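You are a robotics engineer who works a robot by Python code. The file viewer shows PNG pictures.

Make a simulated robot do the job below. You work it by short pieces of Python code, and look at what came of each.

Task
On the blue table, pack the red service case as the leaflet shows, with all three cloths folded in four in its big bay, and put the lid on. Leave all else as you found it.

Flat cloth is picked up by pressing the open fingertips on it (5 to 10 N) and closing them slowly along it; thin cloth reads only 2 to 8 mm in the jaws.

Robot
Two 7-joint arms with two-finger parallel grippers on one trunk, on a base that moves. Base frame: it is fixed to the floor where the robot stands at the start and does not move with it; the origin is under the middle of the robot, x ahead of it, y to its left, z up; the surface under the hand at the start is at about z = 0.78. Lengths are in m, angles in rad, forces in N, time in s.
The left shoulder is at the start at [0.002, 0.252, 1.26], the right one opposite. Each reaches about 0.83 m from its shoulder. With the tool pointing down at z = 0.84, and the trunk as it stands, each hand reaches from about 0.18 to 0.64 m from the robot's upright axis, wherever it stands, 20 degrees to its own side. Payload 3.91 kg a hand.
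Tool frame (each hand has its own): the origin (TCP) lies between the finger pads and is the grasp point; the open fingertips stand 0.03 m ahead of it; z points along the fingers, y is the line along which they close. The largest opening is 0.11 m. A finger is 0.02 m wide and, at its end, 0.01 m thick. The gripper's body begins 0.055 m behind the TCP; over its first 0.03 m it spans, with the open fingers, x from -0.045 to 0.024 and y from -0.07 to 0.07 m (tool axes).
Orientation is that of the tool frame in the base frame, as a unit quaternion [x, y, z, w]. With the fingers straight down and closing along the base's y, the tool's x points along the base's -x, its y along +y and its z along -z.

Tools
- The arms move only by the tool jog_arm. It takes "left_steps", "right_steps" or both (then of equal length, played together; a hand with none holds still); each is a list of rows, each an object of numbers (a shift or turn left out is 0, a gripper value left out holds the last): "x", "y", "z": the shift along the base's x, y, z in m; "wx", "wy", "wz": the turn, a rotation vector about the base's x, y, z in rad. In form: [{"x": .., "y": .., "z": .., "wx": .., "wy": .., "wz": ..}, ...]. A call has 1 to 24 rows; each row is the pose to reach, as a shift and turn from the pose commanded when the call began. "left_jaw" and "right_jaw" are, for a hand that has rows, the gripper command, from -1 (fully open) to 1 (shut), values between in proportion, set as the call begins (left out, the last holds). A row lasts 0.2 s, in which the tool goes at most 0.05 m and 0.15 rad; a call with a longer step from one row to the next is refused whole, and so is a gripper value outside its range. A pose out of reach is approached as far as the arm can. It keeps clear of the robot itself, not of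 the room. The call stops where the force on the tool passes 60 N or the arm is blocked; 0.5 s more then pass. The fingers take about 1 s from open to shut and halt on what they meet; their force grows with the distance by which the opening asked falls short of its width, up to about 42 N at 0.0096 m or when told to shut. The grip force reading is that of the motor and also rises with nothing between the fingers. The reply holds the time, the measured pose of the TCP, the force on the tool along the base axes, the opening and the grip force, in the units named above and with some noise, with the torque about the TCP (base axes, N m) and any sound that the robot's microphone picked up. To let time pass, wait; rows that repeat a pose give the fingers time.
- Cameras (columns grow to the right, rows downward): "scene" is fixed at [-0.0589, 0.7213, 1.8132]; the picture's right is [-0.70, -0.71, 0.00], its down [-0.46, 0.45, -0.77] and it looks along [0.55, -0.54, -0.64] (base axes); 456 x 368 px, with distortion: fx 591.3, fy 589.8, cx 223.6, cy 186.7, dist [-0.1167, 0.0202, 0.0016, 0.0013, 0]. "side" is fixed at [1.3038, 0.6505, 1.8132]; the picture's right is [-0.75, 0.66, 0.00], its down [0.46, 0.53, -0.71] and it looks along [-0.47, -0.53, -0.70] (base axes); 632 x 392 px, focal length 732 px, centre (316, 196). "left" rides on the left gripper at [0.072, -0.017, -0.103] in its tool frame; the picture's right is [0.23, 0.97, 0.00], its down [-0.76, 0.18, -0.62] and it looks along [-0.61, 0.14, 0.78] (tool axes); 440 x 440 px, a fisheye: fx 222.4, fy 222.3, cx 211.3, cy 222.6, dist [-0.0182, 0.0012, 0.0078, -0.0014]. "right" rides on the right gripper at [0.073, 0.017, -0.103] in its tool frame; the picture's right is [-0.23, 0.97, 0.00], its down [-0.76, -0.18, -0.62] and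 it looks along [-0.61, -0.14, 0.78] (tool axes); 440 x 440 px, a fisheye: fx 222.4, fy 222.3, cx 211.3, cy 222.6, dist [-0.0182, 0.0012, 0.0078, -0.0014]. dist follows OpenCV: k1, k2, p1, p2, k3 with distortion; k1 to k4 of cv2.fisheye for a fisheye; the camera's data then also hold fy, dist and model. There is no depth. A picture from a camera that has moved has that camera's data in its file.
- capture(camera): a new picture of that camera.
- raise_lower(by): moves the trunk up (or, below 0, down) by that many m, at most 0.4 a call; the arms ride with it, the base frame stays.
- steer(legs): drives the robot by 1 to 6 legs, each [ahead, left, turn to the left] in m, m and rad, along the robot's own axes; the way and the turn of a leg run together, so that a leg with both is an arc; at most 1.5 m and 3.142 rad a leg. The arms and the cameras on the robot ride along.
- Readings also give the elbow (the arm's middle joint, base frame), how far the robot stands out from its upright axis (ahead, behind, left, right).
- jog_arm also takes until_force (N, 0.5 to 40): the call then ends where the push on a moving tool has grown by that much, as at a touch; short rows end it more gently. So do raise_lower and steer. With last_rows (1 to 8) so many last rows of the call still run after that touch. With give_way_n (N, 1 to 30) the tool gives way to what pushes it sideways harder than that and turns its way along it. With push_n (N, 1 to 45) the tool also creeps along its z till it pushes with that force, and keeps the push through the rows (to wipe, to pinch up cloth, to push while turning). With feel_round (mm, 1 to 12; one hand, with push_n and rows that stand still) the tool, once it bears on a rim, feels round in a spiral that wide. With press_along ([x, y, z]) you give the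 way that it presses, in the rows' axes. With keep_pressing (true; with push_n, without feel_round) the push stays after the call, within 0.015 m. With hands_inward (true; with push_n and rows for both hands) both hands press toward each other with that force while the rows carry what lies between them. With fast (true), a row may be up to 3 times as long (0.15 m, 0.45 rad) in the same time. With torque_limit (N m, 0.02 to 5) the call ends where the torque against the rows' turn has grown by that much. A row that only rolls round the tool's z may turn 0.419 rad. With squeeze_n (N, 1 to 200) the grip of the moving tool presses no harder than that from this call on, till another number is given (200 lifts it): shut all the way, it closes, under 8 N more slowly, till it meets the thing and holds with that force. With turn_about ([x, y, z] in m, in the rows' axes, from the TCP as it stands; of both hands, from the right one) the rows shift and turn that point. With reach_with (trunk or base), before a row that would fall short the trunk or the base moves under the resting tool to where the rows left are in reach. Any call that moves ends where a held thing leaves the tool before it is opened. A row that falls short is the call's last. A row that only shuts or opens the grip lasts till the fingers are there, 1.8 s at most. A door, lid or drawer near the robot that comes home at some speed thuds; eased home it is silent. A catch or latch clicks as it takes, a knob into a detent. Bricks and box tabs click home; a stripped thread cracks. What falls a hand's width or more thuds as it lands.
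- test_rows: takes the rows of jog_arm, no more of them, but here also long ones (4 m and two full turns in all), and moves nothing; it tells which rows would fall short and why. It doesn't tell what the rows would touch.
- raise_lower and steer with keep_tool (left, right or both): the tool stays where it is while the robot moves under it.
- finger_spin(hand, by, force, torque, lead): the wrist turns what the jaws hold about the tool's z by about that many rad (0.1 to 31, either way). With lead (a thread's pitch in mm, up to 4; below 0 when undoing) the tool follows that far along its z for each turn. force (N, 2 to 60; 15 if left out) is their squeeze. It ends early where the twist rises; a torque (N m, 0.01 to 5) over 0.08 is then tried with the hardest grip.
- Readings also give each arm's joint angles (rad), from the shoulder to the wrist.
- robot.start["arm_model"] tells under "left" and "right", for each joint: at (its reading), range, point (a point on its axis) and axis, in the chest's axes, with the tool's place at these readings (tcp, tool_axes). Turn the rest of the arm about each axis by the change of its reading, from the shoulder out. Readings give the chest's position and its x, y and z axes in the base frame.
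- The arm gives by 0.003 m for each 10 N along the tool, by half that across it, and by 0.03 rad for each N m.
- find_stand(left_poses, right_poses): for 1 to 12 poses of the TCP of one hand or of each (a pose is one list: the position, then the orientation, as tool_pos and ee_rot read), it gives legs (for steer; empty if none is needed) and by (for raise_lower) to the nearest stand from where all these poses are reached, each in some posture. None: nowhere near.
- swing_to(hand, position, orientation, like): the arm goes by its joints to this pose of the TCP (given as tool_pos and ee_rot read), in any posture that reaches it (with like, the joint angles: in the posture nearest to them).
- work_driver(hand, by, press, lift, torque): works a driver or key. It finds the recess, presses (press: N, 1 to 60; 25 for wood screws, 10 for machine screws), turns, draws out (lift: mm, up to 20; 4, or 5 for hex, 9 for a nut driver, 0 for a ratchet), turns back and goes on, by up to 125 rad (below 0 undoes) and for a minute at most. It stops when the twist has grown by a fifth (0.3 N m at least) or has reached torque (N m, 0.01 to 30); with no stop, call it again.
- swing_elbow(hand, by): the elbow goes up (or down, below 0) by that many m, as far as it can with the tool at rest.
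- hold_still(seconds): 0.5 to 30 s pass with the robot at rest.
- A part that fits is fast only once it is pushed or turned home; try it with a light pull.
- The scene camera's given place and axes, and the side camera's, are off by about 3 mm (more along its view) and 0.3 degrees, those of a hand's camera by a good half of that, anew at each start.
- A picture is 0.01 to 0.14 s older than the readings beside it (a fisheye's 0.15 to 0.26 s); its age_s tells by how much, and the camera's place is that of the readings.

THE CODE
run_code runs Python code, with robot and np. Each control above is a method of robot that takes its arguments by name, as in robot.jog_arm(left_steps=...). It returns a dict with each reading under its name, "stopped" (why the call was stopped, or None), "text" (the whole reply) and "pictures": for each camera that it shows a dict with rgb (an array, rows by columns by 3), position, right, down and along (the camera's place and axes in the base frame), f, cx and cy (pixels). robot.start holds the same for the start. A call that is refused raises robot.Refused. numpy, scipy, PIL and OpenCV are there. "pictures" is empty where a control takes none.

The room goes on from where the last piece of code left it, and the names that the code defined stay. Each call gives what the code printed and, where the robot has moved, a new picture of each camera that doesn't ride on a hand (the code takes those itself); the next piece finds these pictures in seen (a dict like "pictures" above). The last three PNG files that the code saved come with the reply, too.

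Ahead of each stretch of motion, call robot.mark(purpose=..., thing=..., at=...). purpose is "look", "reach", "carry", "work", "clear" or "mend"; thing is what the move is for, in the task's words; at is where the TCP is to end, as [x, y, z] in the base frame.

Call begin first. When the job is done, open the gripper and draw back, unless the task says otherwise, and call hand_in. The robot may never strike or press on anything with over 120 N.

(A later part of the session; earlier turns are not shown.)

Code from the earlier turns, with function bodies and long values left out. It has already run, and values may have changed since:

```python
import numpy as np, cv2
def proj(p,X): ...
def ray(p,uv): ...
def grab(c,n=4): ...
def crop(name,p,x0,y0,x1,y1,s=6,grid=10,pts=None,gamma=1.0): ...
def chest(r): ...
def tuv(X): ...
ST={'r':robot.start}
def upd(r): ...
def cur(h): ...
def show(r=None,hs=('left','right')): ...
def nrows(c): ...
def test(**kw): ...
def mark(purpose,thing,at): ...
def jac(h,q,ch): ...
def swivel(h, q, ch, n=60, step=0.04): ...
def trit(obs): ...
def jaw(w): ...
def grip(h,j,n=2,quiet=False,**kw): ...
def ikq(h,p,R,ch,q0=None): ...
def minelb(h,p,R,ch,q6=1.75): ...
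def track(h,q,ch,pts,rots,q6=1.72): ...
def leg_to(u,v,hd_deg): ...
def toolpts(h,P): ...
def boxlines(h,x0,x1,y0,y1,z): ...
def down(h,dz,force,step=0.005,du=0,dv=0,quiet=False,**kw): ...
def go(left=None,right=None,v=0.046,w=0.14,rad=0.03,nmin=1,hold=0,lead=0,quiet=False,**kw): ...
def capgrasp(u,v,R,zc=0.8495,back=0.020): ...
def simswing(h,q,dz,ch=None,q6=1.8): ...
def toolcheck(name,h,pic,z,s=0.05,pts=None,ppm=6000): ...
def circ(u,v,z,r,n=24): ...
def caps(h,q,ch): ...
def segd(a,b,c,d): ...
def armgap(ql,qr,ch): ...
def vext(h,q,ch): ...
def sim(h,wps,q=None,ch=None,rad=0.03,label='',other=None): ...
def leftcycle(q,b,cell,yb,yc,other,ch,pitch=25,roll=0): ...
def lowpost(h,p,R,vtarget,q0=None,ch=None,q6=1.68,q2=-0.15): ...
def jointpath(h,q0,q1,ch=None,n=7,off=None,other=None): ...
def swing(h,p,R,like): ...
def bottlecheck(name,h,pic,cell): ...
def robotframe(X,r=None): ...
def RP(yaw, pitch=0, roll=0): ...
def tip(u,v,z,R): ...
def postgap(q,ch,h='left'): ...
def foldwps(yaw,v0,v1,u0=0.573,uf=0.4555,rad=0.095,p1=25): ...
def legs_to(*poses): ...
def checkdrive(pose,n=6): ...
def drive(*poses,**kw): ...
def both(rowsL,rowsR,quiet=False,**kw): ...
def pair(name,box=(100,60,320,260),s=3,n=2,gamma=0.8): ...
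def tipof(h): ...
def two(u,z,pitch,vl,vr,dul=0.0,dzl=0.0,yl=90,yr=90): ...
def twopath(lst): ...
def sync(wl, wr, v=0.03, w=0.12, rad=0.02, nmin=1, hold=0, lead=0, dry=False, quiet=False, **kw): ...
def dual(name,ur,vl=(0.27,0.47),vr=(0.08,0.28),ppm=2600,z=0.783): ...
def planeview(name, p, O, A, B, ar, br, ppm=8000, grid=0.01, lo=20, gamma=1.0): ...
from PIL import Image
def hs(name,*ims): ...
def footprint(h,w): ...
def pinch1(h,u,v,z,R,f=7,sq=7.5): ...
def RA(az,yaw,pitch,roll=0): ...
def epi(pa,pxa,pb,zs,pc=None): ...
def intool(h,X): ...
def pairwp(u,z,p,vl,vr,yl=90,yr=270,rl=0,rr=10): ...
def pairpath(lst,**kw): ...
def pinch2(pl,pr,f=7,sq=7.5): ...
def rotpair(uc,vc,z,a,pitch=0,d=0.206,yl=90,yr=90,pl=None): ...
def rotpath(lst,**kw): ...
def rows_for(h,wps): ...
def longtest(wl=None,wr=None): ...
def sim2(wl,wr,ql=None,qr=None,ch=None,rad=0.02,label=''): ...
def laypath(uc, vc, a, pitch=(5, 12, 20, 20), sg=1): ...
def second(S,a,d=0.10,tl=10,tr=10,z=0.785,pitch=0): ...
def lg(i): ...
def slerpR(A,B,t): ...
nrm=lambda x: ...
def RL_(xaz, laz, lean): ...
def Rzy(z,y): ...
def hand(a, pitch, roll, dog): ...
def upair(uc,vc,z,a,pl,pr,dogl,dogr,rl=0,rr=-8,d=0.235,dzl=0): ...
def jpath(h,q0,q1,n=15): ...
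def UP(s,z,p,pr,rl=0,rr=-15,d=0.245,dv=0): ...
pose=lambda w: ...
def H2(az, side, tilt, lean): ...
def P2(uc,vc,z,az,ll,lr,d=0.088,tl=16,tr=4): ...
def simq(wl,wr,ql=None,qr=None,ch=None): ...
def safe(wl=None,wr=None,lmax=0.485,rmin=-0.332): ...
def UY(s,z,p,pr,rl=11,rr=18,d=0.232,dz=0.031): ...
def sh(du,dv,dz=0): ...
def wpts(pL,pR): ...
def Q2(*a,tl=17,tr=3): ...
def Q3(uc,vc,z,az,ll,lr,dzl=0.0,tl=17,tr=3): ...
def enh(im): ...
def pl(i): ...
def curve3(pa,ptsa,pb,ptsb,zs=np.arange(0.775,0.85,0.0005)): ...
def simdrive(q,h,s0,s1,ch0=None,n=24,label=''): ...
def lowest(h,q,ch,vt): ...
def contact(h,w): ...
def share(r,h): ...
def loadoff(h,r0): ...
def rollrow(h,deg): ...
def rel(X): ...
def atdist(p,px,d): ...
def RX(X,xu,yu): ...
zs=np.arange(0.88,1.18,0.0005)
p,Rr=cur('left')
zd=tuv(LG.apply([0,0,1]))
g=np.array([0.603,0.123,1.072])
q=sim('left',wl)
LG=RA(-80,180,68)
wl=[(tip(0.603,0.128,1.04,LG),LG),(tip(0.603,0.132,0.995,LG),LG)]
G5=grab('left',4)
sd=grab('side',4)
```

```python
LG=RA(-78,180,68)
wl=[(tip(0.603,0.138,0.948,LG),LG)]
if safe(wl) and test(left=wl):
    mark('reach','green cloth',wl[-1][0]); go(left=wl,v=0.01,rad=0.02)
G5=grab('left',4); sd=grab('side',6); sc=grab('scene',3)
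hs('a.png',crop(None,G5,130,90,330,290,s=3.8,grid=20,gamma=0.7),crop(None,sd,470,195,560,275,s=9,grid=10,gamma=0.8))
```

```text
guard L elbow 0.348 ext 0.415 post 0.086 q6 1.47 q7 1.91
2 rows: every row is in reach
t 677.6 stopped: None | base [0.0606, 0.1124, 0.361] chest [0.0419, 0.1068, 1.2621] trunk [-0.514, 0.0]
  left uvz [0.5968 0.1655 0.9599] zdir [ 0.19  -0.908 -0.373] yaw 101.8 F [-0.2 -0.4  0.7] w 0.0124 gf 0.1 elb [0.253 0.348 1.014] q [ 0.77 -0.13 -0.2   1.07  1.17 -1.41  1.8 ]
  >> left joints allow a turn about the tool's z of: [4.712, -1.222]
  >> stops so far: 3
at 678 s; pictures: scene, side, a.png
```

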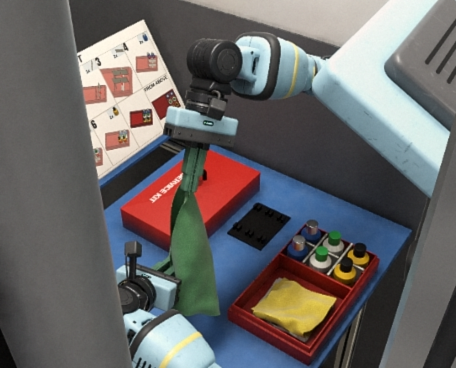

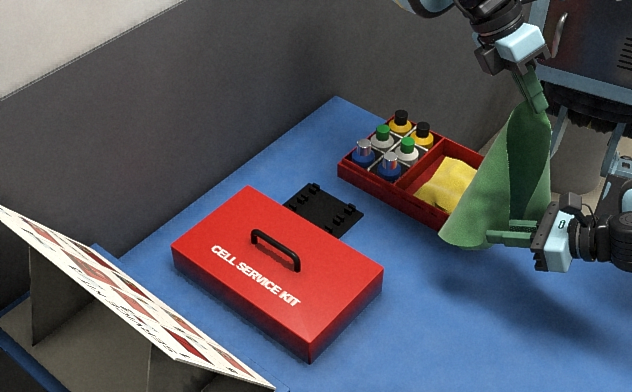

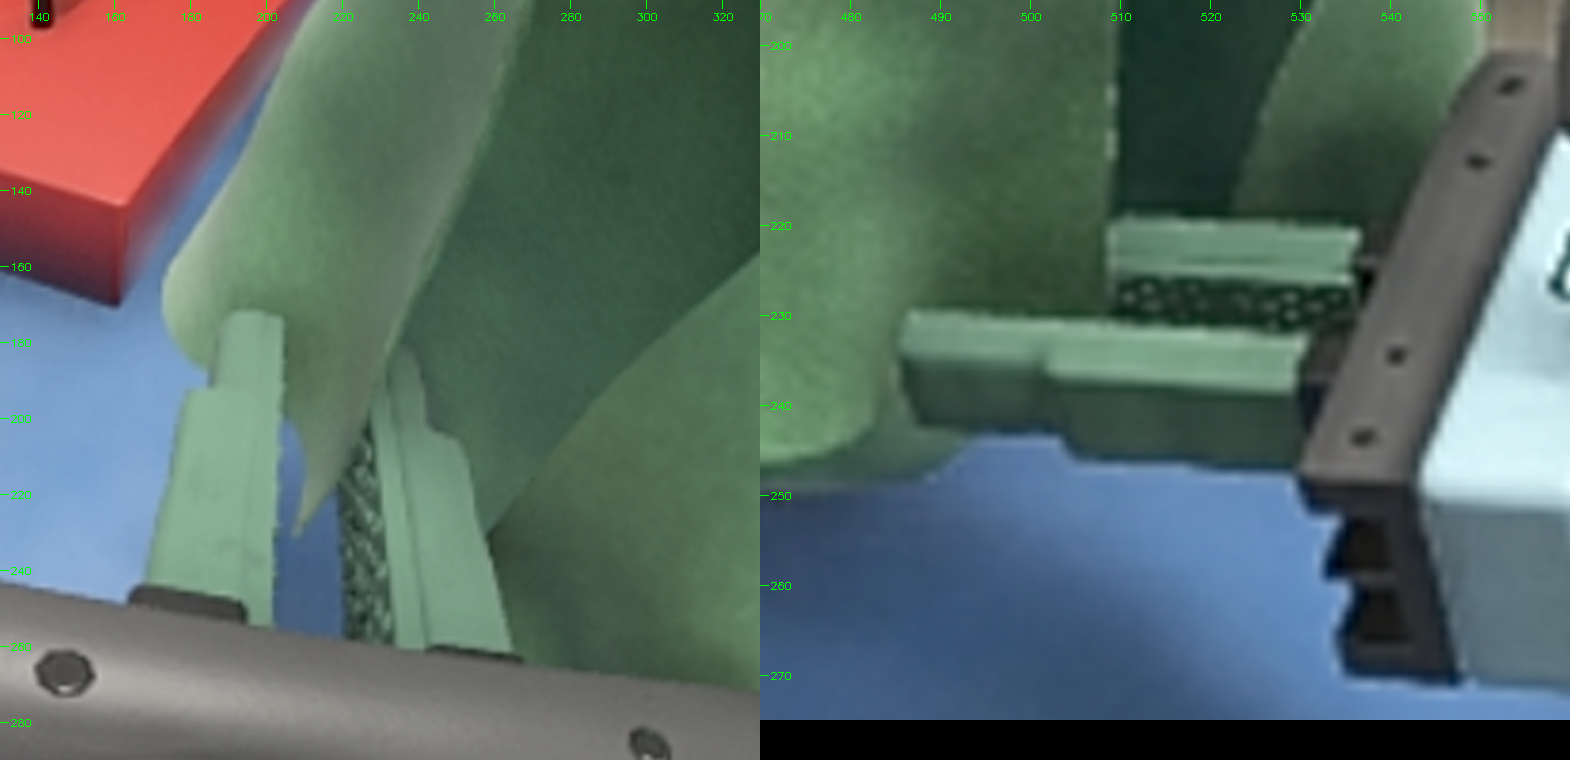

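```python
p,Rr=cur('left')
tipfar=proj(sd,[p+Rr.apply([0.01,-0.0062,0.03])])[0]; print('pred far finger top inner corner',tipfar); off=np.array([486.5,229.3])-tipfar; print(off)
for dist in np.arange(0.13,0.17,0.005):
    X=G5['position']+ray(G5,[(208,231)])[0]*dist; print(intool('left',X),np.round(proj(sd,X)[0]+off,1))
for zz in(0.01,0.005,0.0,-0.005): print(zz,np.round(proj(sd,[p+Rr.apply([0.01,0.0062,zz])])[0]+off,1))
```

```text
pred far finger top inner corner [483.329  227.6487]
[3.171  1.6513]
[-0.0111  0.0006 -0.0053] [511.8 238. ]
[-0.0142  0.0012 -0.0016] [510.  239.1]
[-0.0174  0.0019  0.0022] [508.3 240.2]
[-0.0206  0.0026  0.006 ] [506.5 241.2]
[-0.0238  0.0033  0.0098] [504.7 242.2]
[-0.027   0.0039  0.0136] [503.  243.3]
[-0.0302  0.0046  0.0174] [501.2 244.3]
[-0.0334  0.0053  0.0212] [499.5 245.3]
[-0.0366  0.006   0.025 ] [497.8 246.3]
0.01 [501. 225.]
0.005 [504.  225.2]
0.0 [507.1 225.4]
-0.005 [510.2 225.6]
at 678 s; pictures: none, as the robot has not moved
```

```python
p,Rr=cur('left'); P=p+Rr.apply([-0.002,0.001,-0.007]); mark('reach','green cloth',P)
go(left=[(P,Rr)],v=0.007,quiet=True)
both([{},{}],None,left_jaw=1.0,squeeze_n=16)
G5=grab('left',3); sd=grab('side',4)
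hs('a.png',crop(None,G5,130,90,330,290,s=3.8,grid=20,gamma=0.7),crop(None,sd,430,90,632,290,s=3.8,grid=10,gamma=0.8))
# spread: right turns counter-clockwise back to the folding orientation
a=-5; n=np.array([np.cos(np.radians(a)),np.sin(np.radians(a))]); E=np.array([0.56,0.247])
def UG(s,z,p,pr,rl=8,rr=-8,d=0.245,dz=0.0): return upair(E[0]+n[0]*s,E[1]+n[1]*s,z-dz,a,p,pr,0,0,rl=rl,rr=rr,d=d,dzl=dz)
print(tipof('left'),tipof('right'),np.linalg.norm(tipof('left')-tipof('right')))
```

```text
t 679.9 stopped: None | base [0.0606, 0.1124, 0.361] chest [0.0419, 0.1068, 1.2621] trunk [-0.514, 0.0]
  left uvz [0.5945 0.1721 0.9604] zdir [ 0.189 -0.909 -0.373] yaw 101.7 F [-0.1 -0.4  0.4] w 0.0019 gf 16.6 elb [0.251 0.352 1.012] q [ 0.76 -0.11 -0.2   1.09  1.18 -1.42  1.81]
  >> left joints allow a turn about the tool's z of: [4.712, -1.222]
  >> stops so far: 3
[0.6002 0.1449 0.9492] [0.5549 0.1505 1.1693] 0.22479443368801497
at 680 s; pictures: scene, side, a.png
```

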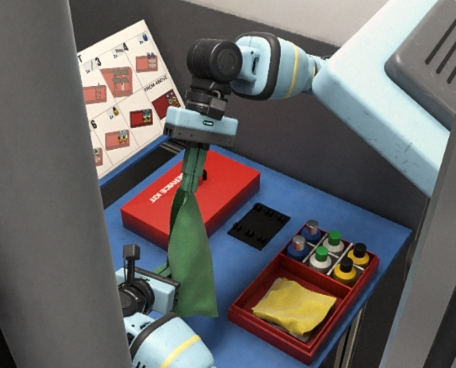

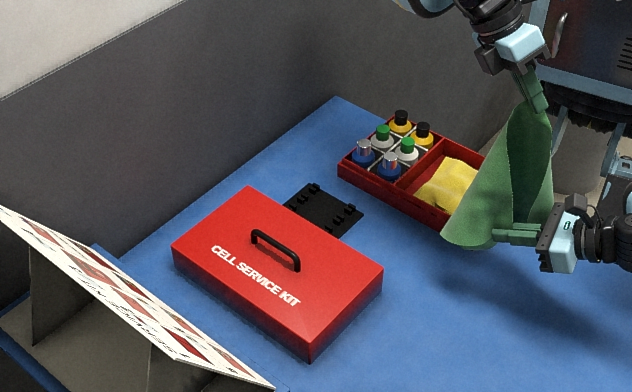

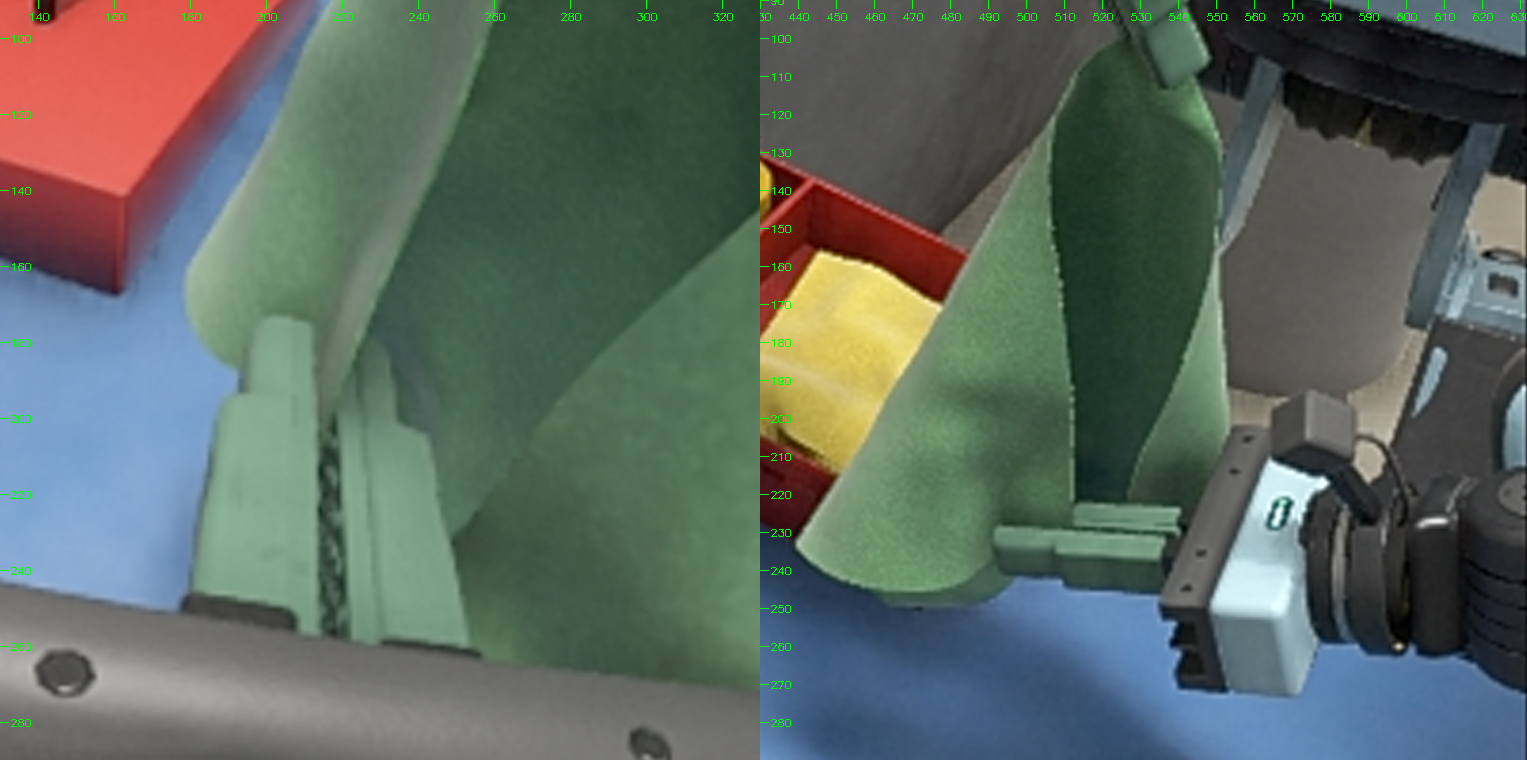

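```python
pl0,Rl0=cur('left'); pr0,Rr0=cur('right')
E=np.array([0.555,0.246])
FL,FR=UG(0.06,1.062,44,34,rl=10,rr=-8,d=0.228)
def mk(tl,tr):
    wl=[];wr=[]
    for t,s,a_,b_ in zip((0.3,0.68),(0.4,0.78),tl,tr):
        A_=slerpR(Rl0,FL[1],t); B_=slerpR(Rr0,FR[1],s); wl.append((tip(*a_,A_),A_)); wr.append((tip(*b_,B_),B_)); print('d',np.linalg.norm(np.array(a_)-b_))
    return wl+[FL],wr+[FR]
wl,wr=mk(((0.605,0.235,0.965),(0.615,0.315,1.005)),((0.575,0.14,1.15),(0.595,0.135,1.11)))
ql,qr=sim2(wl,wr); simq(wl,wr); safe(wl,wr); sync(wl,wr,v=0.028,w=0.13,dry=True)
```

```text
d 0.21011901389450688
d 0.20934421415458332
 gap 0.041 (4, 3, 0.77)
    left elb v[0.352,0.479] end [0.252 0.479 1.05 ] err 0.0000 mg j2 0.29 q [ 0.91  0.3  -0.62  1.8   0.31 -1.58  1.89] post 0.044
    right elb v[-0.222,-0.129] end [ 0.461 -0.14   1.295] err 0.0000 mg j6 0.24 q [ 1.82  0.28 -1.77  1.69  1.1  -1.6   0.11] 
L [ 0.76  0.06 -0.29  1.39  0.96 -1.47  1.87] [0.24 0.41 1.01] 0.000 | R [ 1.76  0.31 -1.34  1.32  1.67 -1.77  0.95] [ 0.46 -0.15  1.29] 0.000 gap 0.088
L [ 0.82  0.22 -0.44  1.65  0.63 -1.52  1.9 ] [0.24 0.46 1.03] 0.000 | R [ 1.83  0.24 -1.59  1.48  1.37 -1.73  0.35] [ 0.46 -0.13  1.3 ] 0.000 gap 0.052
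L [ 0.91  0.3  -0.62  1.8   0.31 -1.58  1.89] [0.25 0.48 1.05] 0.000 | R [ 1.82  0.28 -1.77  1.69  1.1  -1.6   0.11] [ 0.46 -0.14  1.29] 0.000 gap 0.045
guard L elbow 0.479 ext 0.542 post 0.044 q6 1.58 q7 1.91
guard R elbow -0.222 q6 1.77 q7 1.77
20 rows every row is in reach
at 680 s; pictures: scene, side
```

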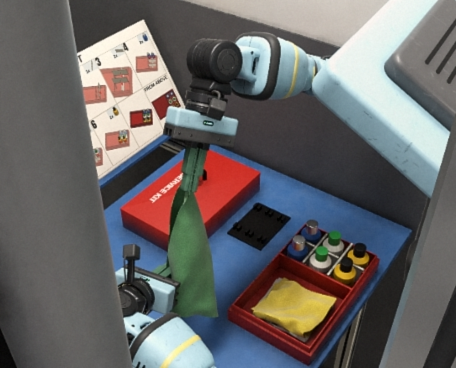

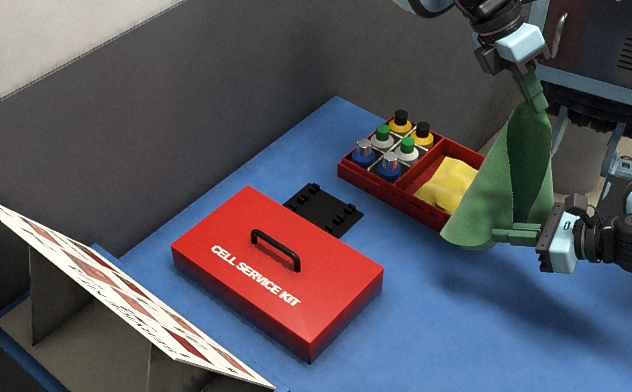

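```python
E=np.array([0.555,0.236])
FL,FR=UG(0.062,1.068,44,34,rl=13,rr=-8,d=0.226)
wl,wr=mk(((0.605,0.228,0.965),(0.615,0.305,1.005)),((0.575,0.135,1.15),(0.595,0.127,1.112)))
if safe(wl,wr,lmax=0.472):
    mark('work','green cloth',FR[0]); r=sync(wl,wr,v=0.028,w=0.13)
    if r is not None and r['stopped'] is None:
        simswing('left',np.array(r['left_joint angles']),-0.04)
        r=upd(robot.swing_elbow(hand='left',by=-0.04)); show(r,['left'])
G5=grab('left',3); R_=grab('right',3); sd=grab('side',3); sc=grab('scene',3)
hs('a.png',cv2.resize(G5['rgb'],None,fx=1.7,fy=1.7,interpolation=cv2.INTER_CUBIC),cv2.resize(R_['rgb'],None,fx=1.7,fy=1.7,interpolation=cv2.INTER_CUBIC))
hs('b.png',crop(None,sd,430,120,632,370,s=3.4,grid=20,gamma=0.8))
```

```text
d 0.20922236974090505
d 0.208645632592681
guard L elbow 0.473 ext 0.536 post 0.048 q6 1.61 q7 1.92
guard R elbow -0.222 q6 1.77 q7 1.77
GUARD: NOT SAFE
at 680 s; pictures: a.png, b.png
```

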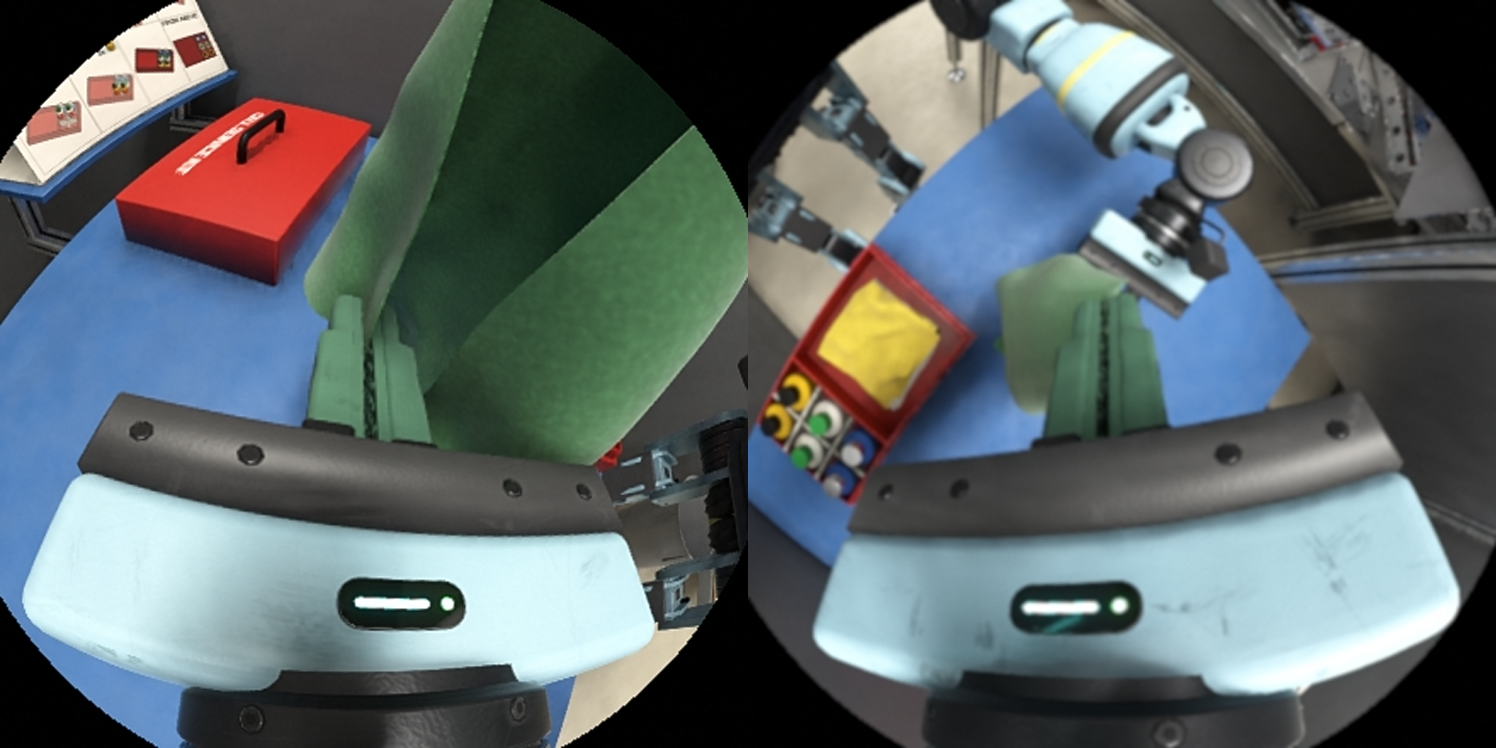

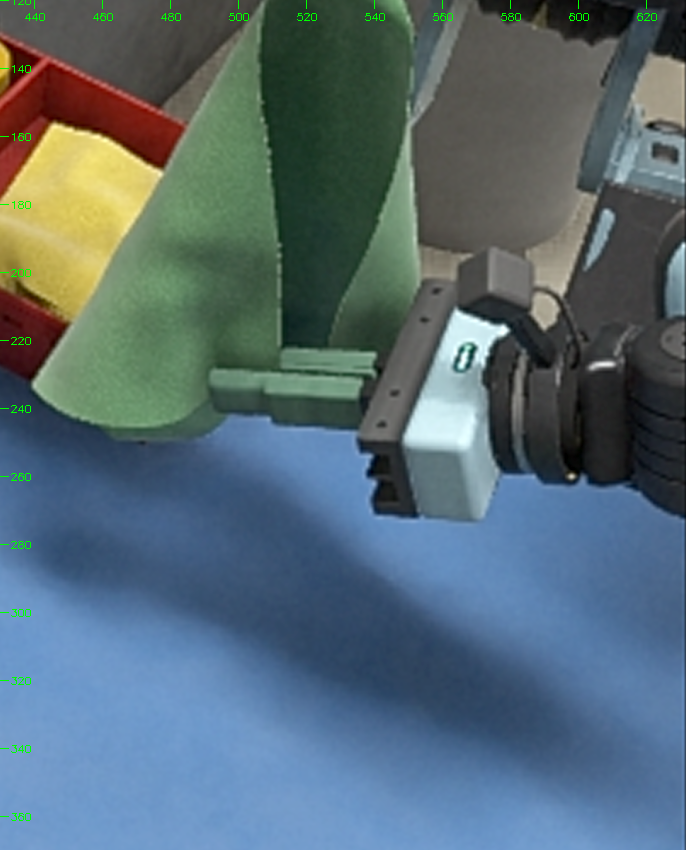

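```python
if safe(wl,wr,lmax=0.48):
    mark('work','green cloth',FR[0]); r=sync(wl,wr,v=0.028,w=0.13)
    if r is not None and r['stopped'] is None:
        simswing('left',np.array(r['left_joint angles']),-0.04)
        r=upd(robot.swing_elbow(hand='left',by=-0.04)); show(r,['left'])
G5=grab('left',3); R_=grab('right',3); sd=grab('side',3); sc=grab('scene',3)
hs('a.png',cv2.resize(G5['rgb'],None,fx=1.7,fy=1.7,interpolation=cv2.INTER_CUBIC),cv2.resize(R_['rgb'],None,fx=1.7,fy=1.7,interpolation=cv2.INTER_CUBIC))
hs('b.png',crop(None,sd,430,120,632,370,s=3.4,grid=20,gamma=0.8))
```

```text
guard L elbow 0.473 ext 0.536 post 0.048 q6 1.61 q7 1.92
guard R elbow -0.222 q6 1.77 q7 1.77
20 rows every row is in reach
t 684.5 stopped: None | base [0.0606, 0.1124, 0.361] chest [0.0421, 0.1067, 1.262] trunk [-0.514, 0.0]
  left uvz [0.606  0.3401 1.0899] zdir [ 0.707  0.104 -0.7  ] yaw 72.8 F [ 0.4 -0.5  0.7] w 0.0019 gf 17.2 elb [0.261 0.474 1.057] q [ 0.95  0.28 -0.67  1.79  0.27 -1.61  1.91]
  right uvz [0.5906 0.1228 1.0931] zdir [ 0.547 -0.162 -0.821] yaw 90.5 F [-0.5 -0.4  0. ] w 0.0019 gf 17.5 elb [ 0.461 -0.151  1.295] q [ 1.82  0.31 -1.76  1.71  1.1  -1.61  0.09]
  >> left joints allow a turn about the tool's z of: [6.109, -1.571]
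  >> right joints allow a turn about the tool's z of: [3.142, -3.142]
  >> stops so far: 3
 swing -> [0.252 0.39  1.017] [ 0.8   0.01 -0.37  1.79  0.01 -1.66  1.58]
t 685.6 stopped: None | base [0.0606, 0.1124, 0.361] chest [0.0415, 0.1063, 1.2625] trunk [-0.514, 0.0]
  left uvz [0.6054 0.3399 1.089 ] zdir [ 0.708  0.104 -0.698] yaw 73.0 F [0.3 0.1 0.6] w 0.0019 gf 16.9 elb [0.252 0.402 1.02 ] q [ 0.81  0.05 -0.41  1.79  0.04 -1.65  1.63]
  >> stops so far: 3
at 686 s; pictures: scene, side, a.png, b.png
```

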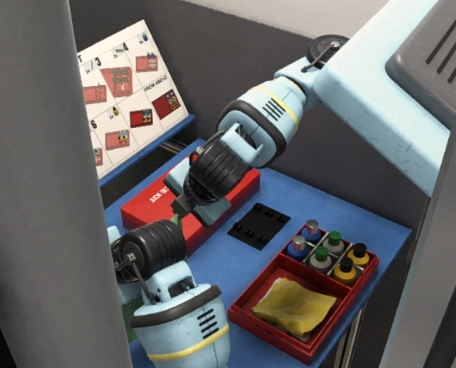

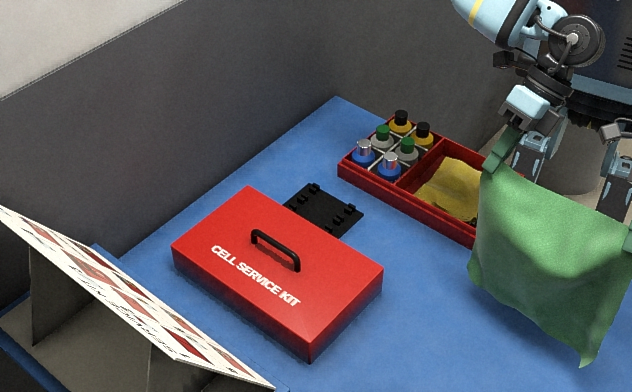

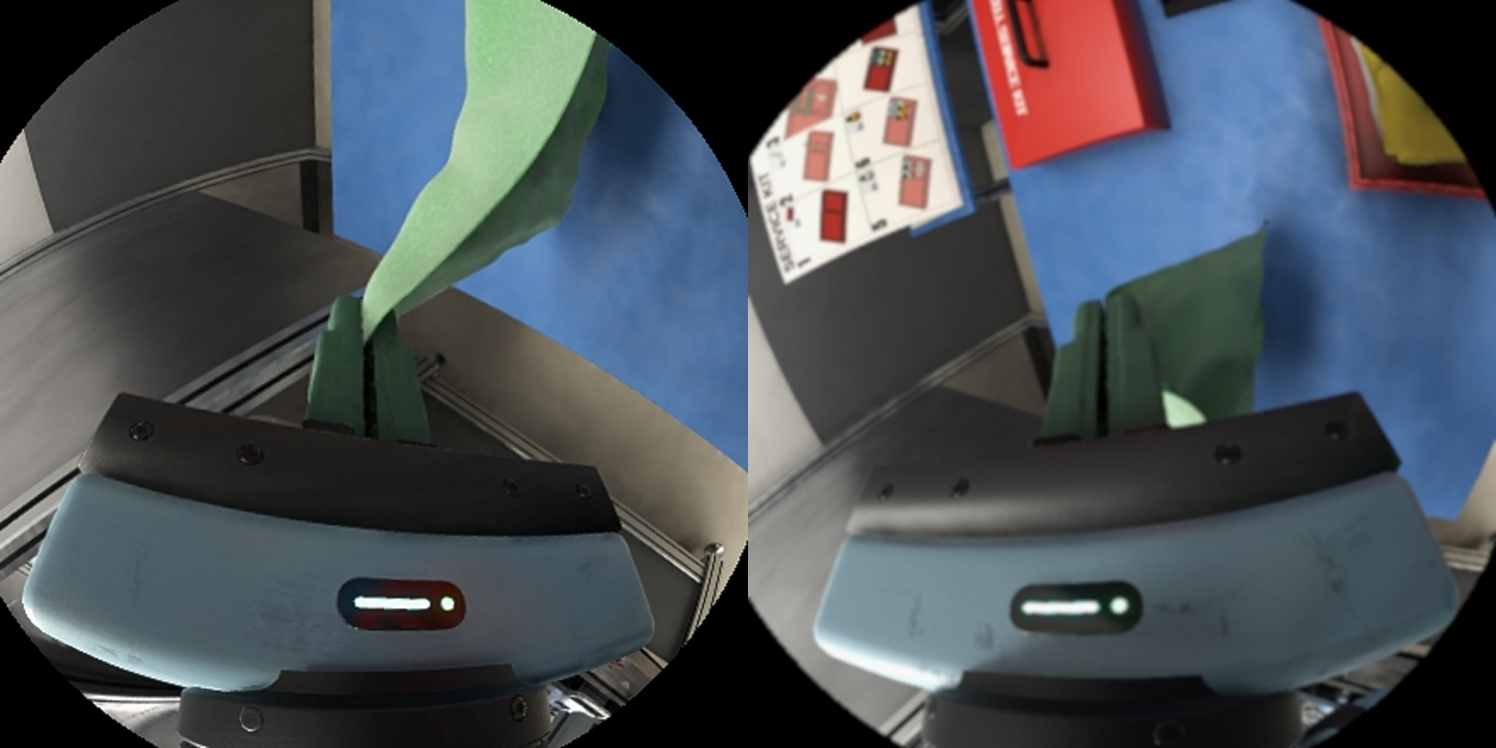

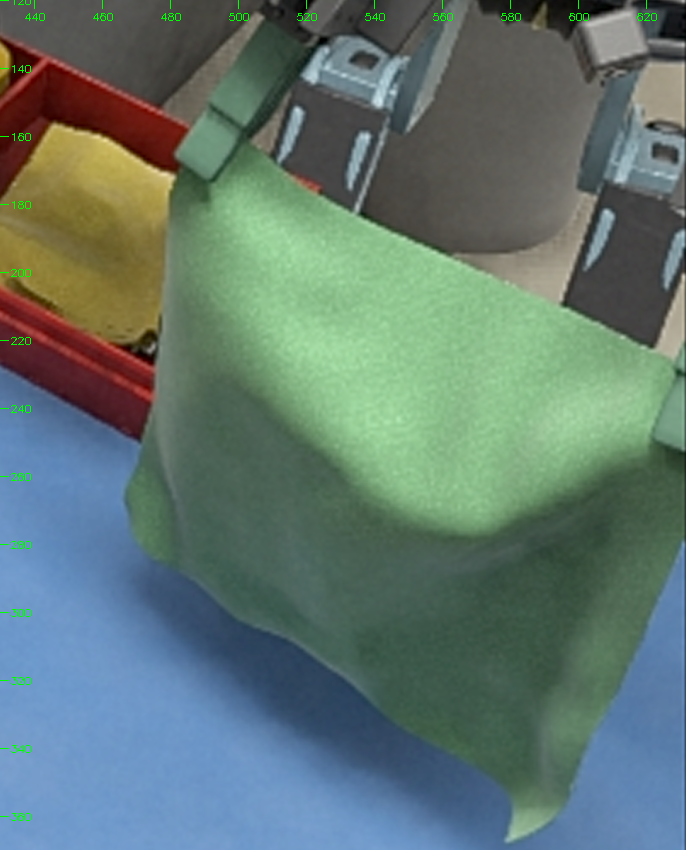

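```python
print('BL',trit([(sd,(578,367)),(G5,(329,130))]),'BR',trit([(sd,(467,266)),(R_,(306,130.6))]))
E=np.array([0.562,0.243]); DG=0.238
seq=[UG(0.062,1.055,44,34,rl=11,rr=-9,d=0.235),UG(0.045,1.034,44,34,rl=10,rr=-10,d=DG),UG(-0.025,1.006,42,30,rl=10,rr=-11,d=DG),UG(-0.145,0.893,35,20,rl=9,rr=-13,d=DG)]
wl=[s[0] for s in seq]; wr=[s[1] for s in seq]
sim2(wl,wr); simq(wl,wr); safe(wl,wr); sync(wl,wr,v=0.018,dry=True)
```

```text
BL (array([0.6313, 0.354 , 0.7991]), [array([1.9, 0.3]), array([-0.1, -1.7])]) BR (array([0.5935, 0.1188, 0.835 ]), [array([1. , 0.2]), array([-0.5, -1. ])])
 gap 0.041 (4, 2, 0.0)
    left elb v[0.402,0.436] end [0.033 0.436 0.938] err 0.0000 mg j4 0.27 q [ 0.11  0.28 -0.35  2.24  0.05 -1.53  1.69] post 0.002
    right elb v[-0.151,-0.084] end [ 0.448 -0.084  1.181] err 0.0000 mg j6 0.31 q [ 1.48  0.1  -1.89  1.88  1.08 -1.69  0.54] 
L [ 0.79  0.07 -0.37  1.75  0.08 -1.6   1.61] [0.25 0.41 1.02] 0.000 | R [ 1.8   0.29 -1.78  1.66  1.08 -1.59  0.08] [ 0.46 -0.14  1.29] 0.000 gap 0.049
L [ 0.72  0.09 -0.37  1.81  0.09 -1.58  1.62] [0.23 0.41 1.  ] 0.000 | R [ 1.77  0.27 -1.8   1.71  1.06 -1.61  0.14] [ 0.46 -0.14  1.28] 0.000 gap 0.051
L [ 0.53  0.15 -0.36  2.05  0.09 -1.66  1.64] [0.17 0.42 0.97] 0.000 | R [ 1.72  0.24 -1.8   1.84  1.1  -1.69  0.3 ] [ 0.46 -0.13  1.26] 0.000 gap 0.048
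L [ 0.11  0.28 -0.35  2.24  0.05 -1.53  1.69] [0.03 0.44 0.94] 0.000 | R [ 1.48  0.1  -1.89  1.88  1.08 -1.69  0.54] [ 0.45 -0.08  1.18] 0.000 gap 0.043
guard L elbow 0.436 ext 0.500 post 0.002 q6 1.66 q7 1.68
guard R elbow -0.151 q6 1.70 q7 0.54
GUARD: NOT SAFE
18 rows every row is in reach
at 686 s; pictures: scene, side
```

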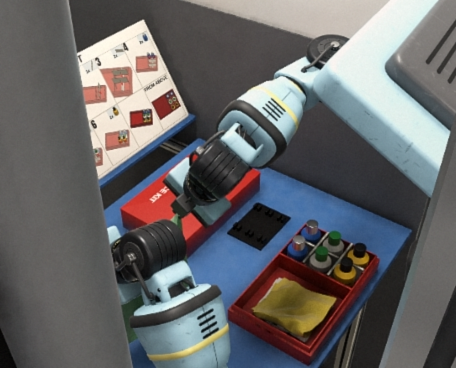

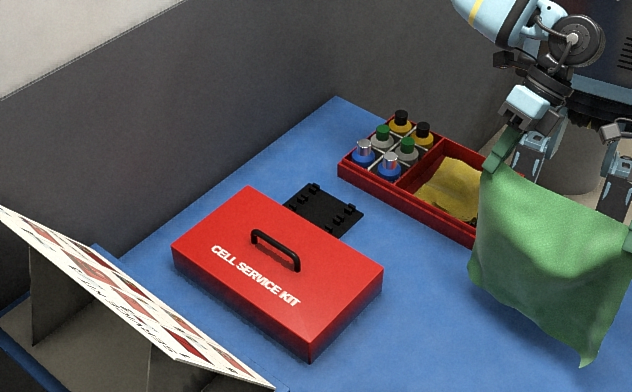

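```python
show()
ps=grab('scene',3); pd=grab('side',3)
Image.fromarray(ps['rgb']).resize((912,736),Image.BICUBIC).save('scene.png'); Image.fromarray(pd['rgb']).resize((1264,784),Image.BICUBIC).save('side.png')
```

```text
t 685.6 stopped: None | base [0.0606, 0.1124, 0.361] chest [0.0415, 0.1063, 1.2625] trunk [-0.514, 0.0]
  left uvz [0.6054 0.3399 1.089 ] zdir [ 0.708  0.104 -0.698] yaw 73.0 F [0.3 0.1 0.6] w 0.0019 gf 16.9 elb [0.252 0.402 1.02 ] q [ 0.81  0.05 -0.41  1.79  0.04 -1.65  1.63]
  right uvz [0.5904 0.123  1.093 ] zdir [ 0.544 -0.162 -0.823] yaw 90.4 F [-0.4 -0.4  0. ] w 0.0019 gf 17.4 elb [ 0.461 -0.15   1.296] q [ 1.82  0.31 -1.76  1.71  1.1  -1.61  0.09]
  >> stops so far: 3
at 686 s; pictures: scene.png, side.png
```

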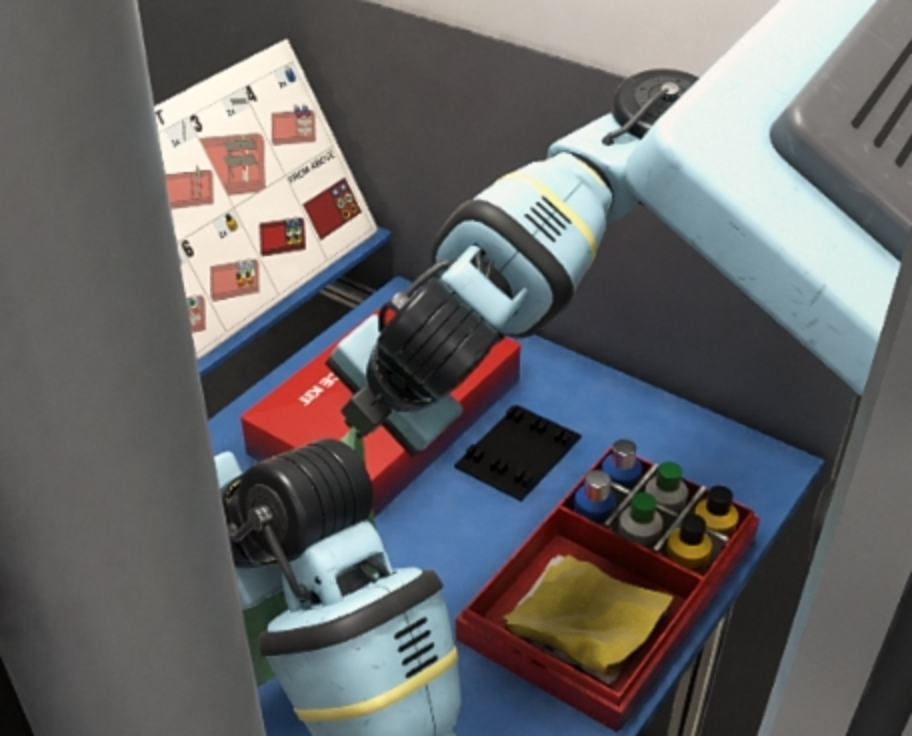

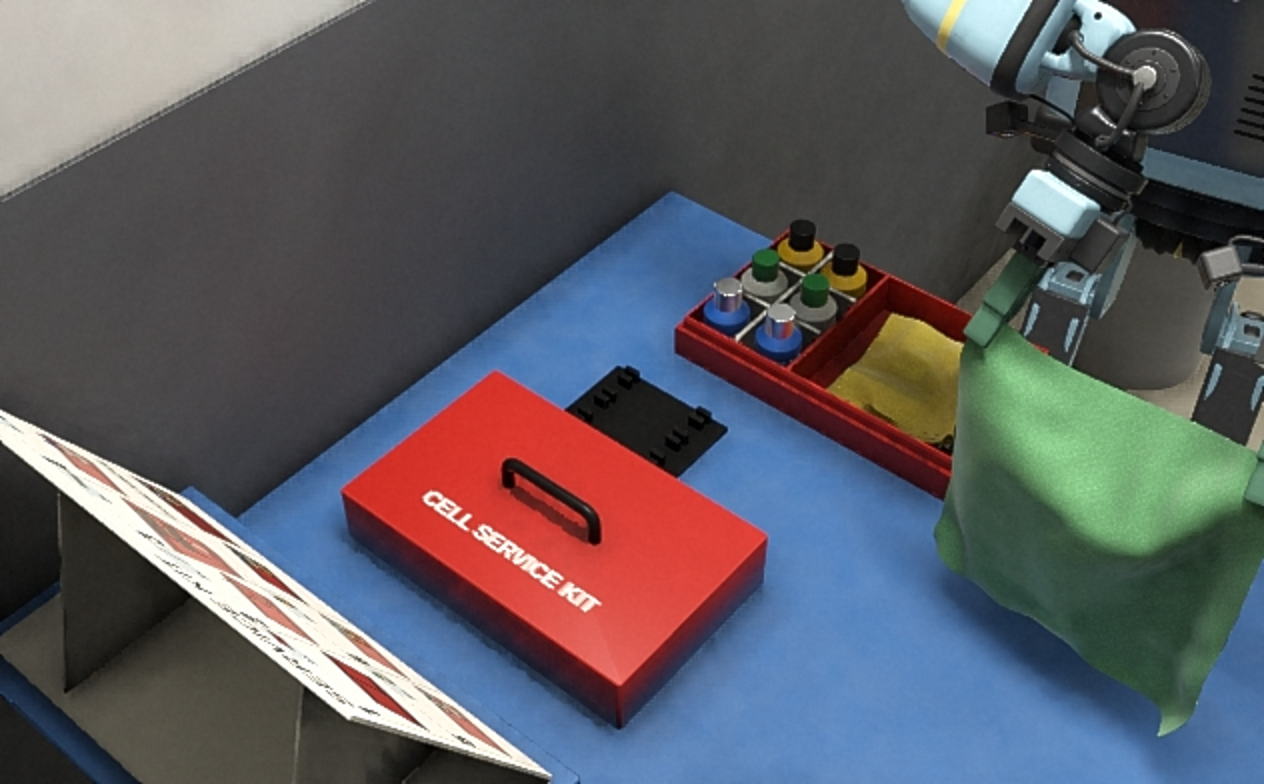

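```python
r=ST['r']; ch=chest(r); ql=np.array(r['left_joint angles'])
sw=swivel('left',ql,ch,n=30)
for s in sw[::3]: print(np.round(s[1],3),np.round(s[0],2))
print(a,n,E)
def lay(s3=-0.145,p3=35,rl3=9):
    W=[UG(0.062,1.055,44,34,rl=11,rr=-9,d=.235),UG(0.045,1.034,44,34,10,-10,d=.235),UG(-0.025,1.006,42,30,10,-11,d=.235),UG(s3,0.893,p3,20,rl3,-13,d=.235)]
    return [w[0] for w in W],[w[1] for w in W]
for s3,p3,rl3 in[(-0.145,35,9),(-0.145,30,9),(-0.145,25,9),(-0.135,30,9),(-0.145,30,14),(-0.145,30,4)]:
    wl,wr=lay(s3,p3,rl3); sim2(wl,wr,label=str((s3,p3,rl3)))
```

```text
[0.271 0.537 1.132] [ 1.21  0.49 -1.06  1.79  0.52 -1.47  2.23]
[0.269 0.529 1.118] [ 1.16  0.46 -0.99  1.79  0.48 -1.5   2.18]
[0.267 0.519 1.103] [ 1.11  0.43 -0.91  1.79  0.44 -1.52  2.13]
[0.265 0.508 1.09 ] [ 1.06  0.39 -0.84  1.79  0.39 -1.55  2.07]
[0.263 0.496 1.077] [ 1.01  0.35 -0.78  1.79  0.35 -1.57  2.01]
[0.261 0.483 1.064] [ 0.97  0.31 -0.71  1.79  0.3  -1.59  1.95]
[0.259 0.469 1.053] [ 0.93  0.26 -0.65  1.79  0.25 -1.61  1.89]
[0.258 0.453 1.043] [ 0.89  0.21 -0.58  1.79  0.2  -1.62  1.82]
[0.256 0.437 1.034] [ 0.86  0.16 -0.52  1.79  0.15 -1.64  1.76]
[0.254 0.42  1.026] [ 0.83  0.11 -0.47  1.79  0.1  -1.64  1.69]
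[0.252 0.402 1.02 ] [ 0.81  0.05 -0.41  1.79  0.04 -1.65  1.63]
[0.251 0.383 1.015] [ 0.78 -0.01 -0.35  1.79 -0.01 -1.65  1.56]
[0.249 0.364 1.012] [ 0.76 -0.07 -0.3   1.79 -0.07 -1.65  1.49]
[0.248 0.345 1.01 ] [ 0.75 -0.13 -0.25  1.79 -0.12 -1.64  1.42]
[0.247 0.326 1.01 ] [ 0.73 -0.19 -0.19  1.79 -0.18 -1.63  1.36]
[0.245 0.307 1.012] [ 0.72 -0.25 -0.14  1.79 -0.23 -1.62  1.29]
[0.245 0.287 1.015] [ 0.71 -0.31 -0.09  1.79 -0.28 -1.6   1.22]
[0.244 0.269 1.02 ] [ 0.71 -0.38 -0.03  1.79 -0.33 -1.58  1.16]
-5 [ 0.9962 -0.0872] [0.562 0.243]
(-0.145, 35, 9) gap 0.041 (4, 2, 0.99)
    left elb v[0.402,0.435] end [0.033 0.435 0.937] err 0.0000 mg j4 0.27 q [ 0.11  0.28 -0.35  2.24  0.04 -1.53  1.69] post 0.003
    right elb v[-0.151,-0.083] end [ 0.447 -0.083  1.181] err 0.0000 mg j6 0.31 q [ 1.48  0.1  -1.89  1.87  1.08 -1.69  0.54] 
(-0.145, 30, 9) gap 0.036 (4, 2, 0.99)
    left elb v[0.402,0.432] end [0.054 0.432 0.938] err 0.0000 mg j4 0.30 q [ 0.17  0.26 -0.36  2.21  0.06 -1.66  1.68] post 0.003
    right elb v[-0.151,-0.083] end [ 0.447 -0.083  1.181] err 0.0000 mg j6 0.31 q [ 1.48  0.1  -1.89  1.87  1.08 -1.69  0.54] 
(-0.145, 25, 9) gap 0.032 (4, 2, 0.99)
    left elb v[0.402,0.429] end [0.075 0.429 0.939] err 0.0000 mg j6 0.24 q [ 0.23  0.24 -0.37  2.18  0.07 -1.77  1.68] post 0.007
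    right elb v[-0.151,-0.083] end [ 0.447 -0.083  1.181] err 0.0000 mg j6 0.31 q [ 1.48  0.1  -1.89  1.87  1.08 -1.69  0.54] 
(-0.135, 30, 9) gap 0.036 (4, 2, 0.99)
    left elb v[0.402,0.431] end [0.064 0.431 0.938] err 0.0000 mg j4 0.33 q [ 0.2   0.25 -0.36  2.18  0.06 -1.65  1.68] post 0.004
    right elb v[-0.151,-0.087] end [ 0.449 -0.087  1.183] err 0.0000 mg j6 0.31 q [ 1.49  0.11 -1.89  1.85  1.08 -1.68  0.51] 
(-0.145, 30, 14) gap 0.028 (1, 1, 0.99)
    left elb v[0.402,0.435] end [0.057 0.435 0.939] err 0.0000 mg j4 0.30 q [ 0.18  0.27 -0.43  2.21 -0.04 -1.67  1.69] post 0.001
    right elb v[-0.151,-0.083] end [ 0.447 -0.083  1.181] err 0.0000 mg j6 0.31 q [ 1.48  0.1  -1.89  1.87  1.08 -1.69  0.54] 
(-0.145, 30, 4) gap 0.041 (4, 2, 0.0)
    left elb v[0.402,0.430] end [0.052 0.43  0.937] err 0.0000 mg j4 0.30 q [ 0.16  0.25 -0.29  2.21  0.16 -1.65  1.67] post 0.006
    right elb v[-0.151,-0.083] end [ 0.447 -0.083  1.181] err 0.0000 mg j6 0.31 q [ 1.48  0.1  -1.89  1.87  1.08 -1.69  0.54]
at 686 s; pictures: none, as the robot has not moved
```

```python
for vt in (0.383,0.37,0.355):
    q_=lowest('left',ql,ch,vt)
    wl,wr=lay(-0.145,35,9); sim2(wl,wr,ql=q_,label=str(vt))
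```

```text
swing [0.252 0.402 1.02 ] -> [0.251 0.383 1.015] [ 0.78 -0.01 -0.35  1.79 -0.01 -1.65  1.56] zmin 1.010
0.383 gap 0.041 (4, 2, 0.99)
    left elb v[0.383,0.409] end [0.03  0.409 0.931] err 0.0000 mg j4 0.27 q [ 0.08  0.2  -0.29  2.24  0.01 -1.54  1.6 ] post 0.028
    right elb v[-0.151,-0.083] end [ 0.447 -0.083  1.181] err 0.0000 mg j6 0.31 q [ 1.48  0.1  -1.89  1.87  1.08 -1.69  0.54] 
 swing [0.252 0.402 1.02 ] -> [0.25  0.371 1.013] [ 0.77 -0.05 -0.32  1.79 -0.05 -1.65  1.51] zmin 1.010
0.37 gap 0.041 (4, 2, 0.99)
    left elb v[0.371,0.391] end [0.028 0.391 0.929] err 0.0000 mg j4 0.27 q [ 0.06  0.15 -0.26  2.24 -0.01 -1.54  1.54] post 0.045
    right elb v[-0.151,-0.083] end [ 0.447 -0.083  1.181] err 0.0000 mg j6 0.31 q [ 1.48  0.1  -1.89  1.87  1.08 -1.69  0.54] 
 swing [0.252 0.402 1.02 ] -> [0.249 0.358 1.011] [ 0.76 -0.09 -0.28  1.79 -0.08 -1.65  1.47] zmin 1.010
0.355 gap 0.041 (4, 2, 0.99)
    left elb v[0.358,0.373] end [0.027 0.373 0.927] err 0.0000 mg j4 0.27 q [ 0.05  0.09 -0.23  2.24 -0.03 -1.54  1.47] post 0.063
    right elb v[-0.151,-0.083] end [ 0.447 -0.083  1.181] err 0.0000 mg j6 0.31 q [ 1.48  0.1  -1.89  1.87  1.08 -1.69  0.54]
at 686 s; pictures: none, as the robot has not moved
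```

```python
mark('work','green cloth',cur('left')[0])
r=upd(robot.swing_elbow(hand='left',by=-0.009)); show(r,['left'])
wl,wr=lay(-0.145,35,9); sim2(wl,wr); print(safe(wl,wr))
```

```text
t 687.1 stopped: None | base [0.0606, 0.1125, 0.361] chest [0.0417, 0.1072, 1.2625] trunk [-0.514, 0.0]
  left uvz [0.6056 0.3401 1.0887] zdir [ 0.707  0.103 -0.699] yaw 73.0 F [ 0.4 -0.2  0.6] w 0.0019 gf 16.8 elb [0.251 0.377 1.014] q [ 0.78 -0.03 -0.34  1.79 -0.03 -1.65  1.54]
  >> stops so far: 3
 gap 0.040 (4, 2, 0.0)
    left elb v[0.378,0.401] end [0.029 0.401 0.93 ] err 0.0000 mg j4 0.27 q [ 0.07  0.17 -0.28  2.24 -0.   -1.54  1.57] post 0.036
    right elb v[-0.150,-0.083] end [ 0.448 -0.083  1.181] err 0.0000 mg j6 0.31 q [ 1.48  0.1  -1.89  1.88  1.08 -1.69  0.54] 
guard L elbow 0.401 ext 0.465 post 0.036 q6 1.67 q7 1.57
guard R elbow -0.150 q6 1.70 q7 0.54
True
at 687 s; pictures: scene, side
```

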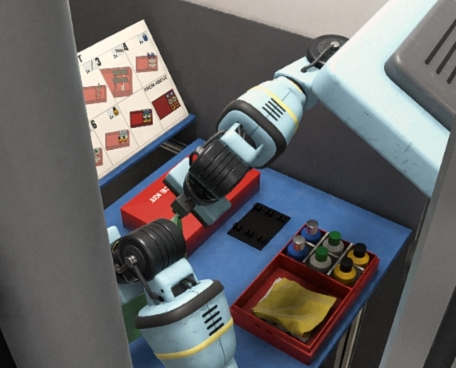

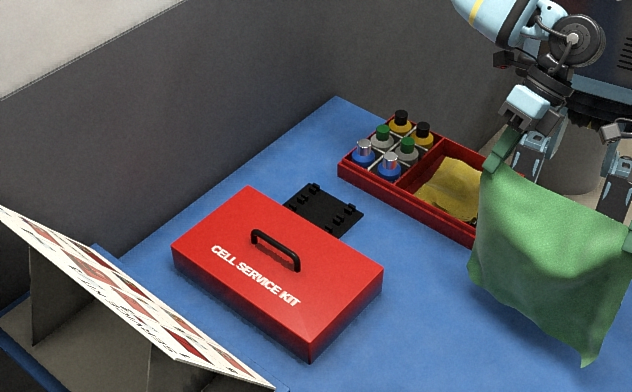

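```python
mark('work','green cloth',wr[-1][0])
if safe(wl,wr):
    r=sync(wl,wr,v=0.018,rad=0.015)
pd=grab('side',3); pL_=grab('left',2); pR_=grab('right',2)
crop('side.png',pd,400,130,632,392,s=4,grid=20)
Image.fromarray(np.hstack([pL_['rgb'],pR_['rgb']])).resize((1760,880),Image.BICUBIC).save('hands.png')
```

```text
guard L elbow 0.401 ext 0.465 post 0.036 q6 1.67 q7 1.57
guard R elbow -0.150 q6 1.70 q7 0.54
17 rows every row is in reach
t 691.1 stopped: None | base [0.0606, 0.1124, 0.361] chest [0.0413, 0.1068, 1.2628] trunk [-0.514, 0.0]
  left uvz [0.4101 0.3704 0.9186] zdir [ 0.58   0.076 -0.811] yaw 78.5 F [ 0.1 -0.3  0.7] w 0.0019 gf 17.2 elb [0.029 0.395 0.929] q [ 0.07  0.16 -0.26  2.24 -0.   -1.54  1.54]
  right uvz [0.3978 0.1459 0.9207] zdir [ 0.324 -0.239 -0.916] yaw 90.0 F [-0.4 -0.3  0. ] w 0.0019 gf 17.1 elb [ 0.447 -0.084  1.181] q [ 1.48  0.1  -1.89  1.87  1.08 -1.69  0.53]
  >> left joints allow a turn about the tool's z of: [6.283, -0.524]
  >> right joints allow a turn about the tool's z of: [2.618, -3.665]
  >> stops so far: 3
at 691 s; pictures: scene, side, side.png, hands.png
```

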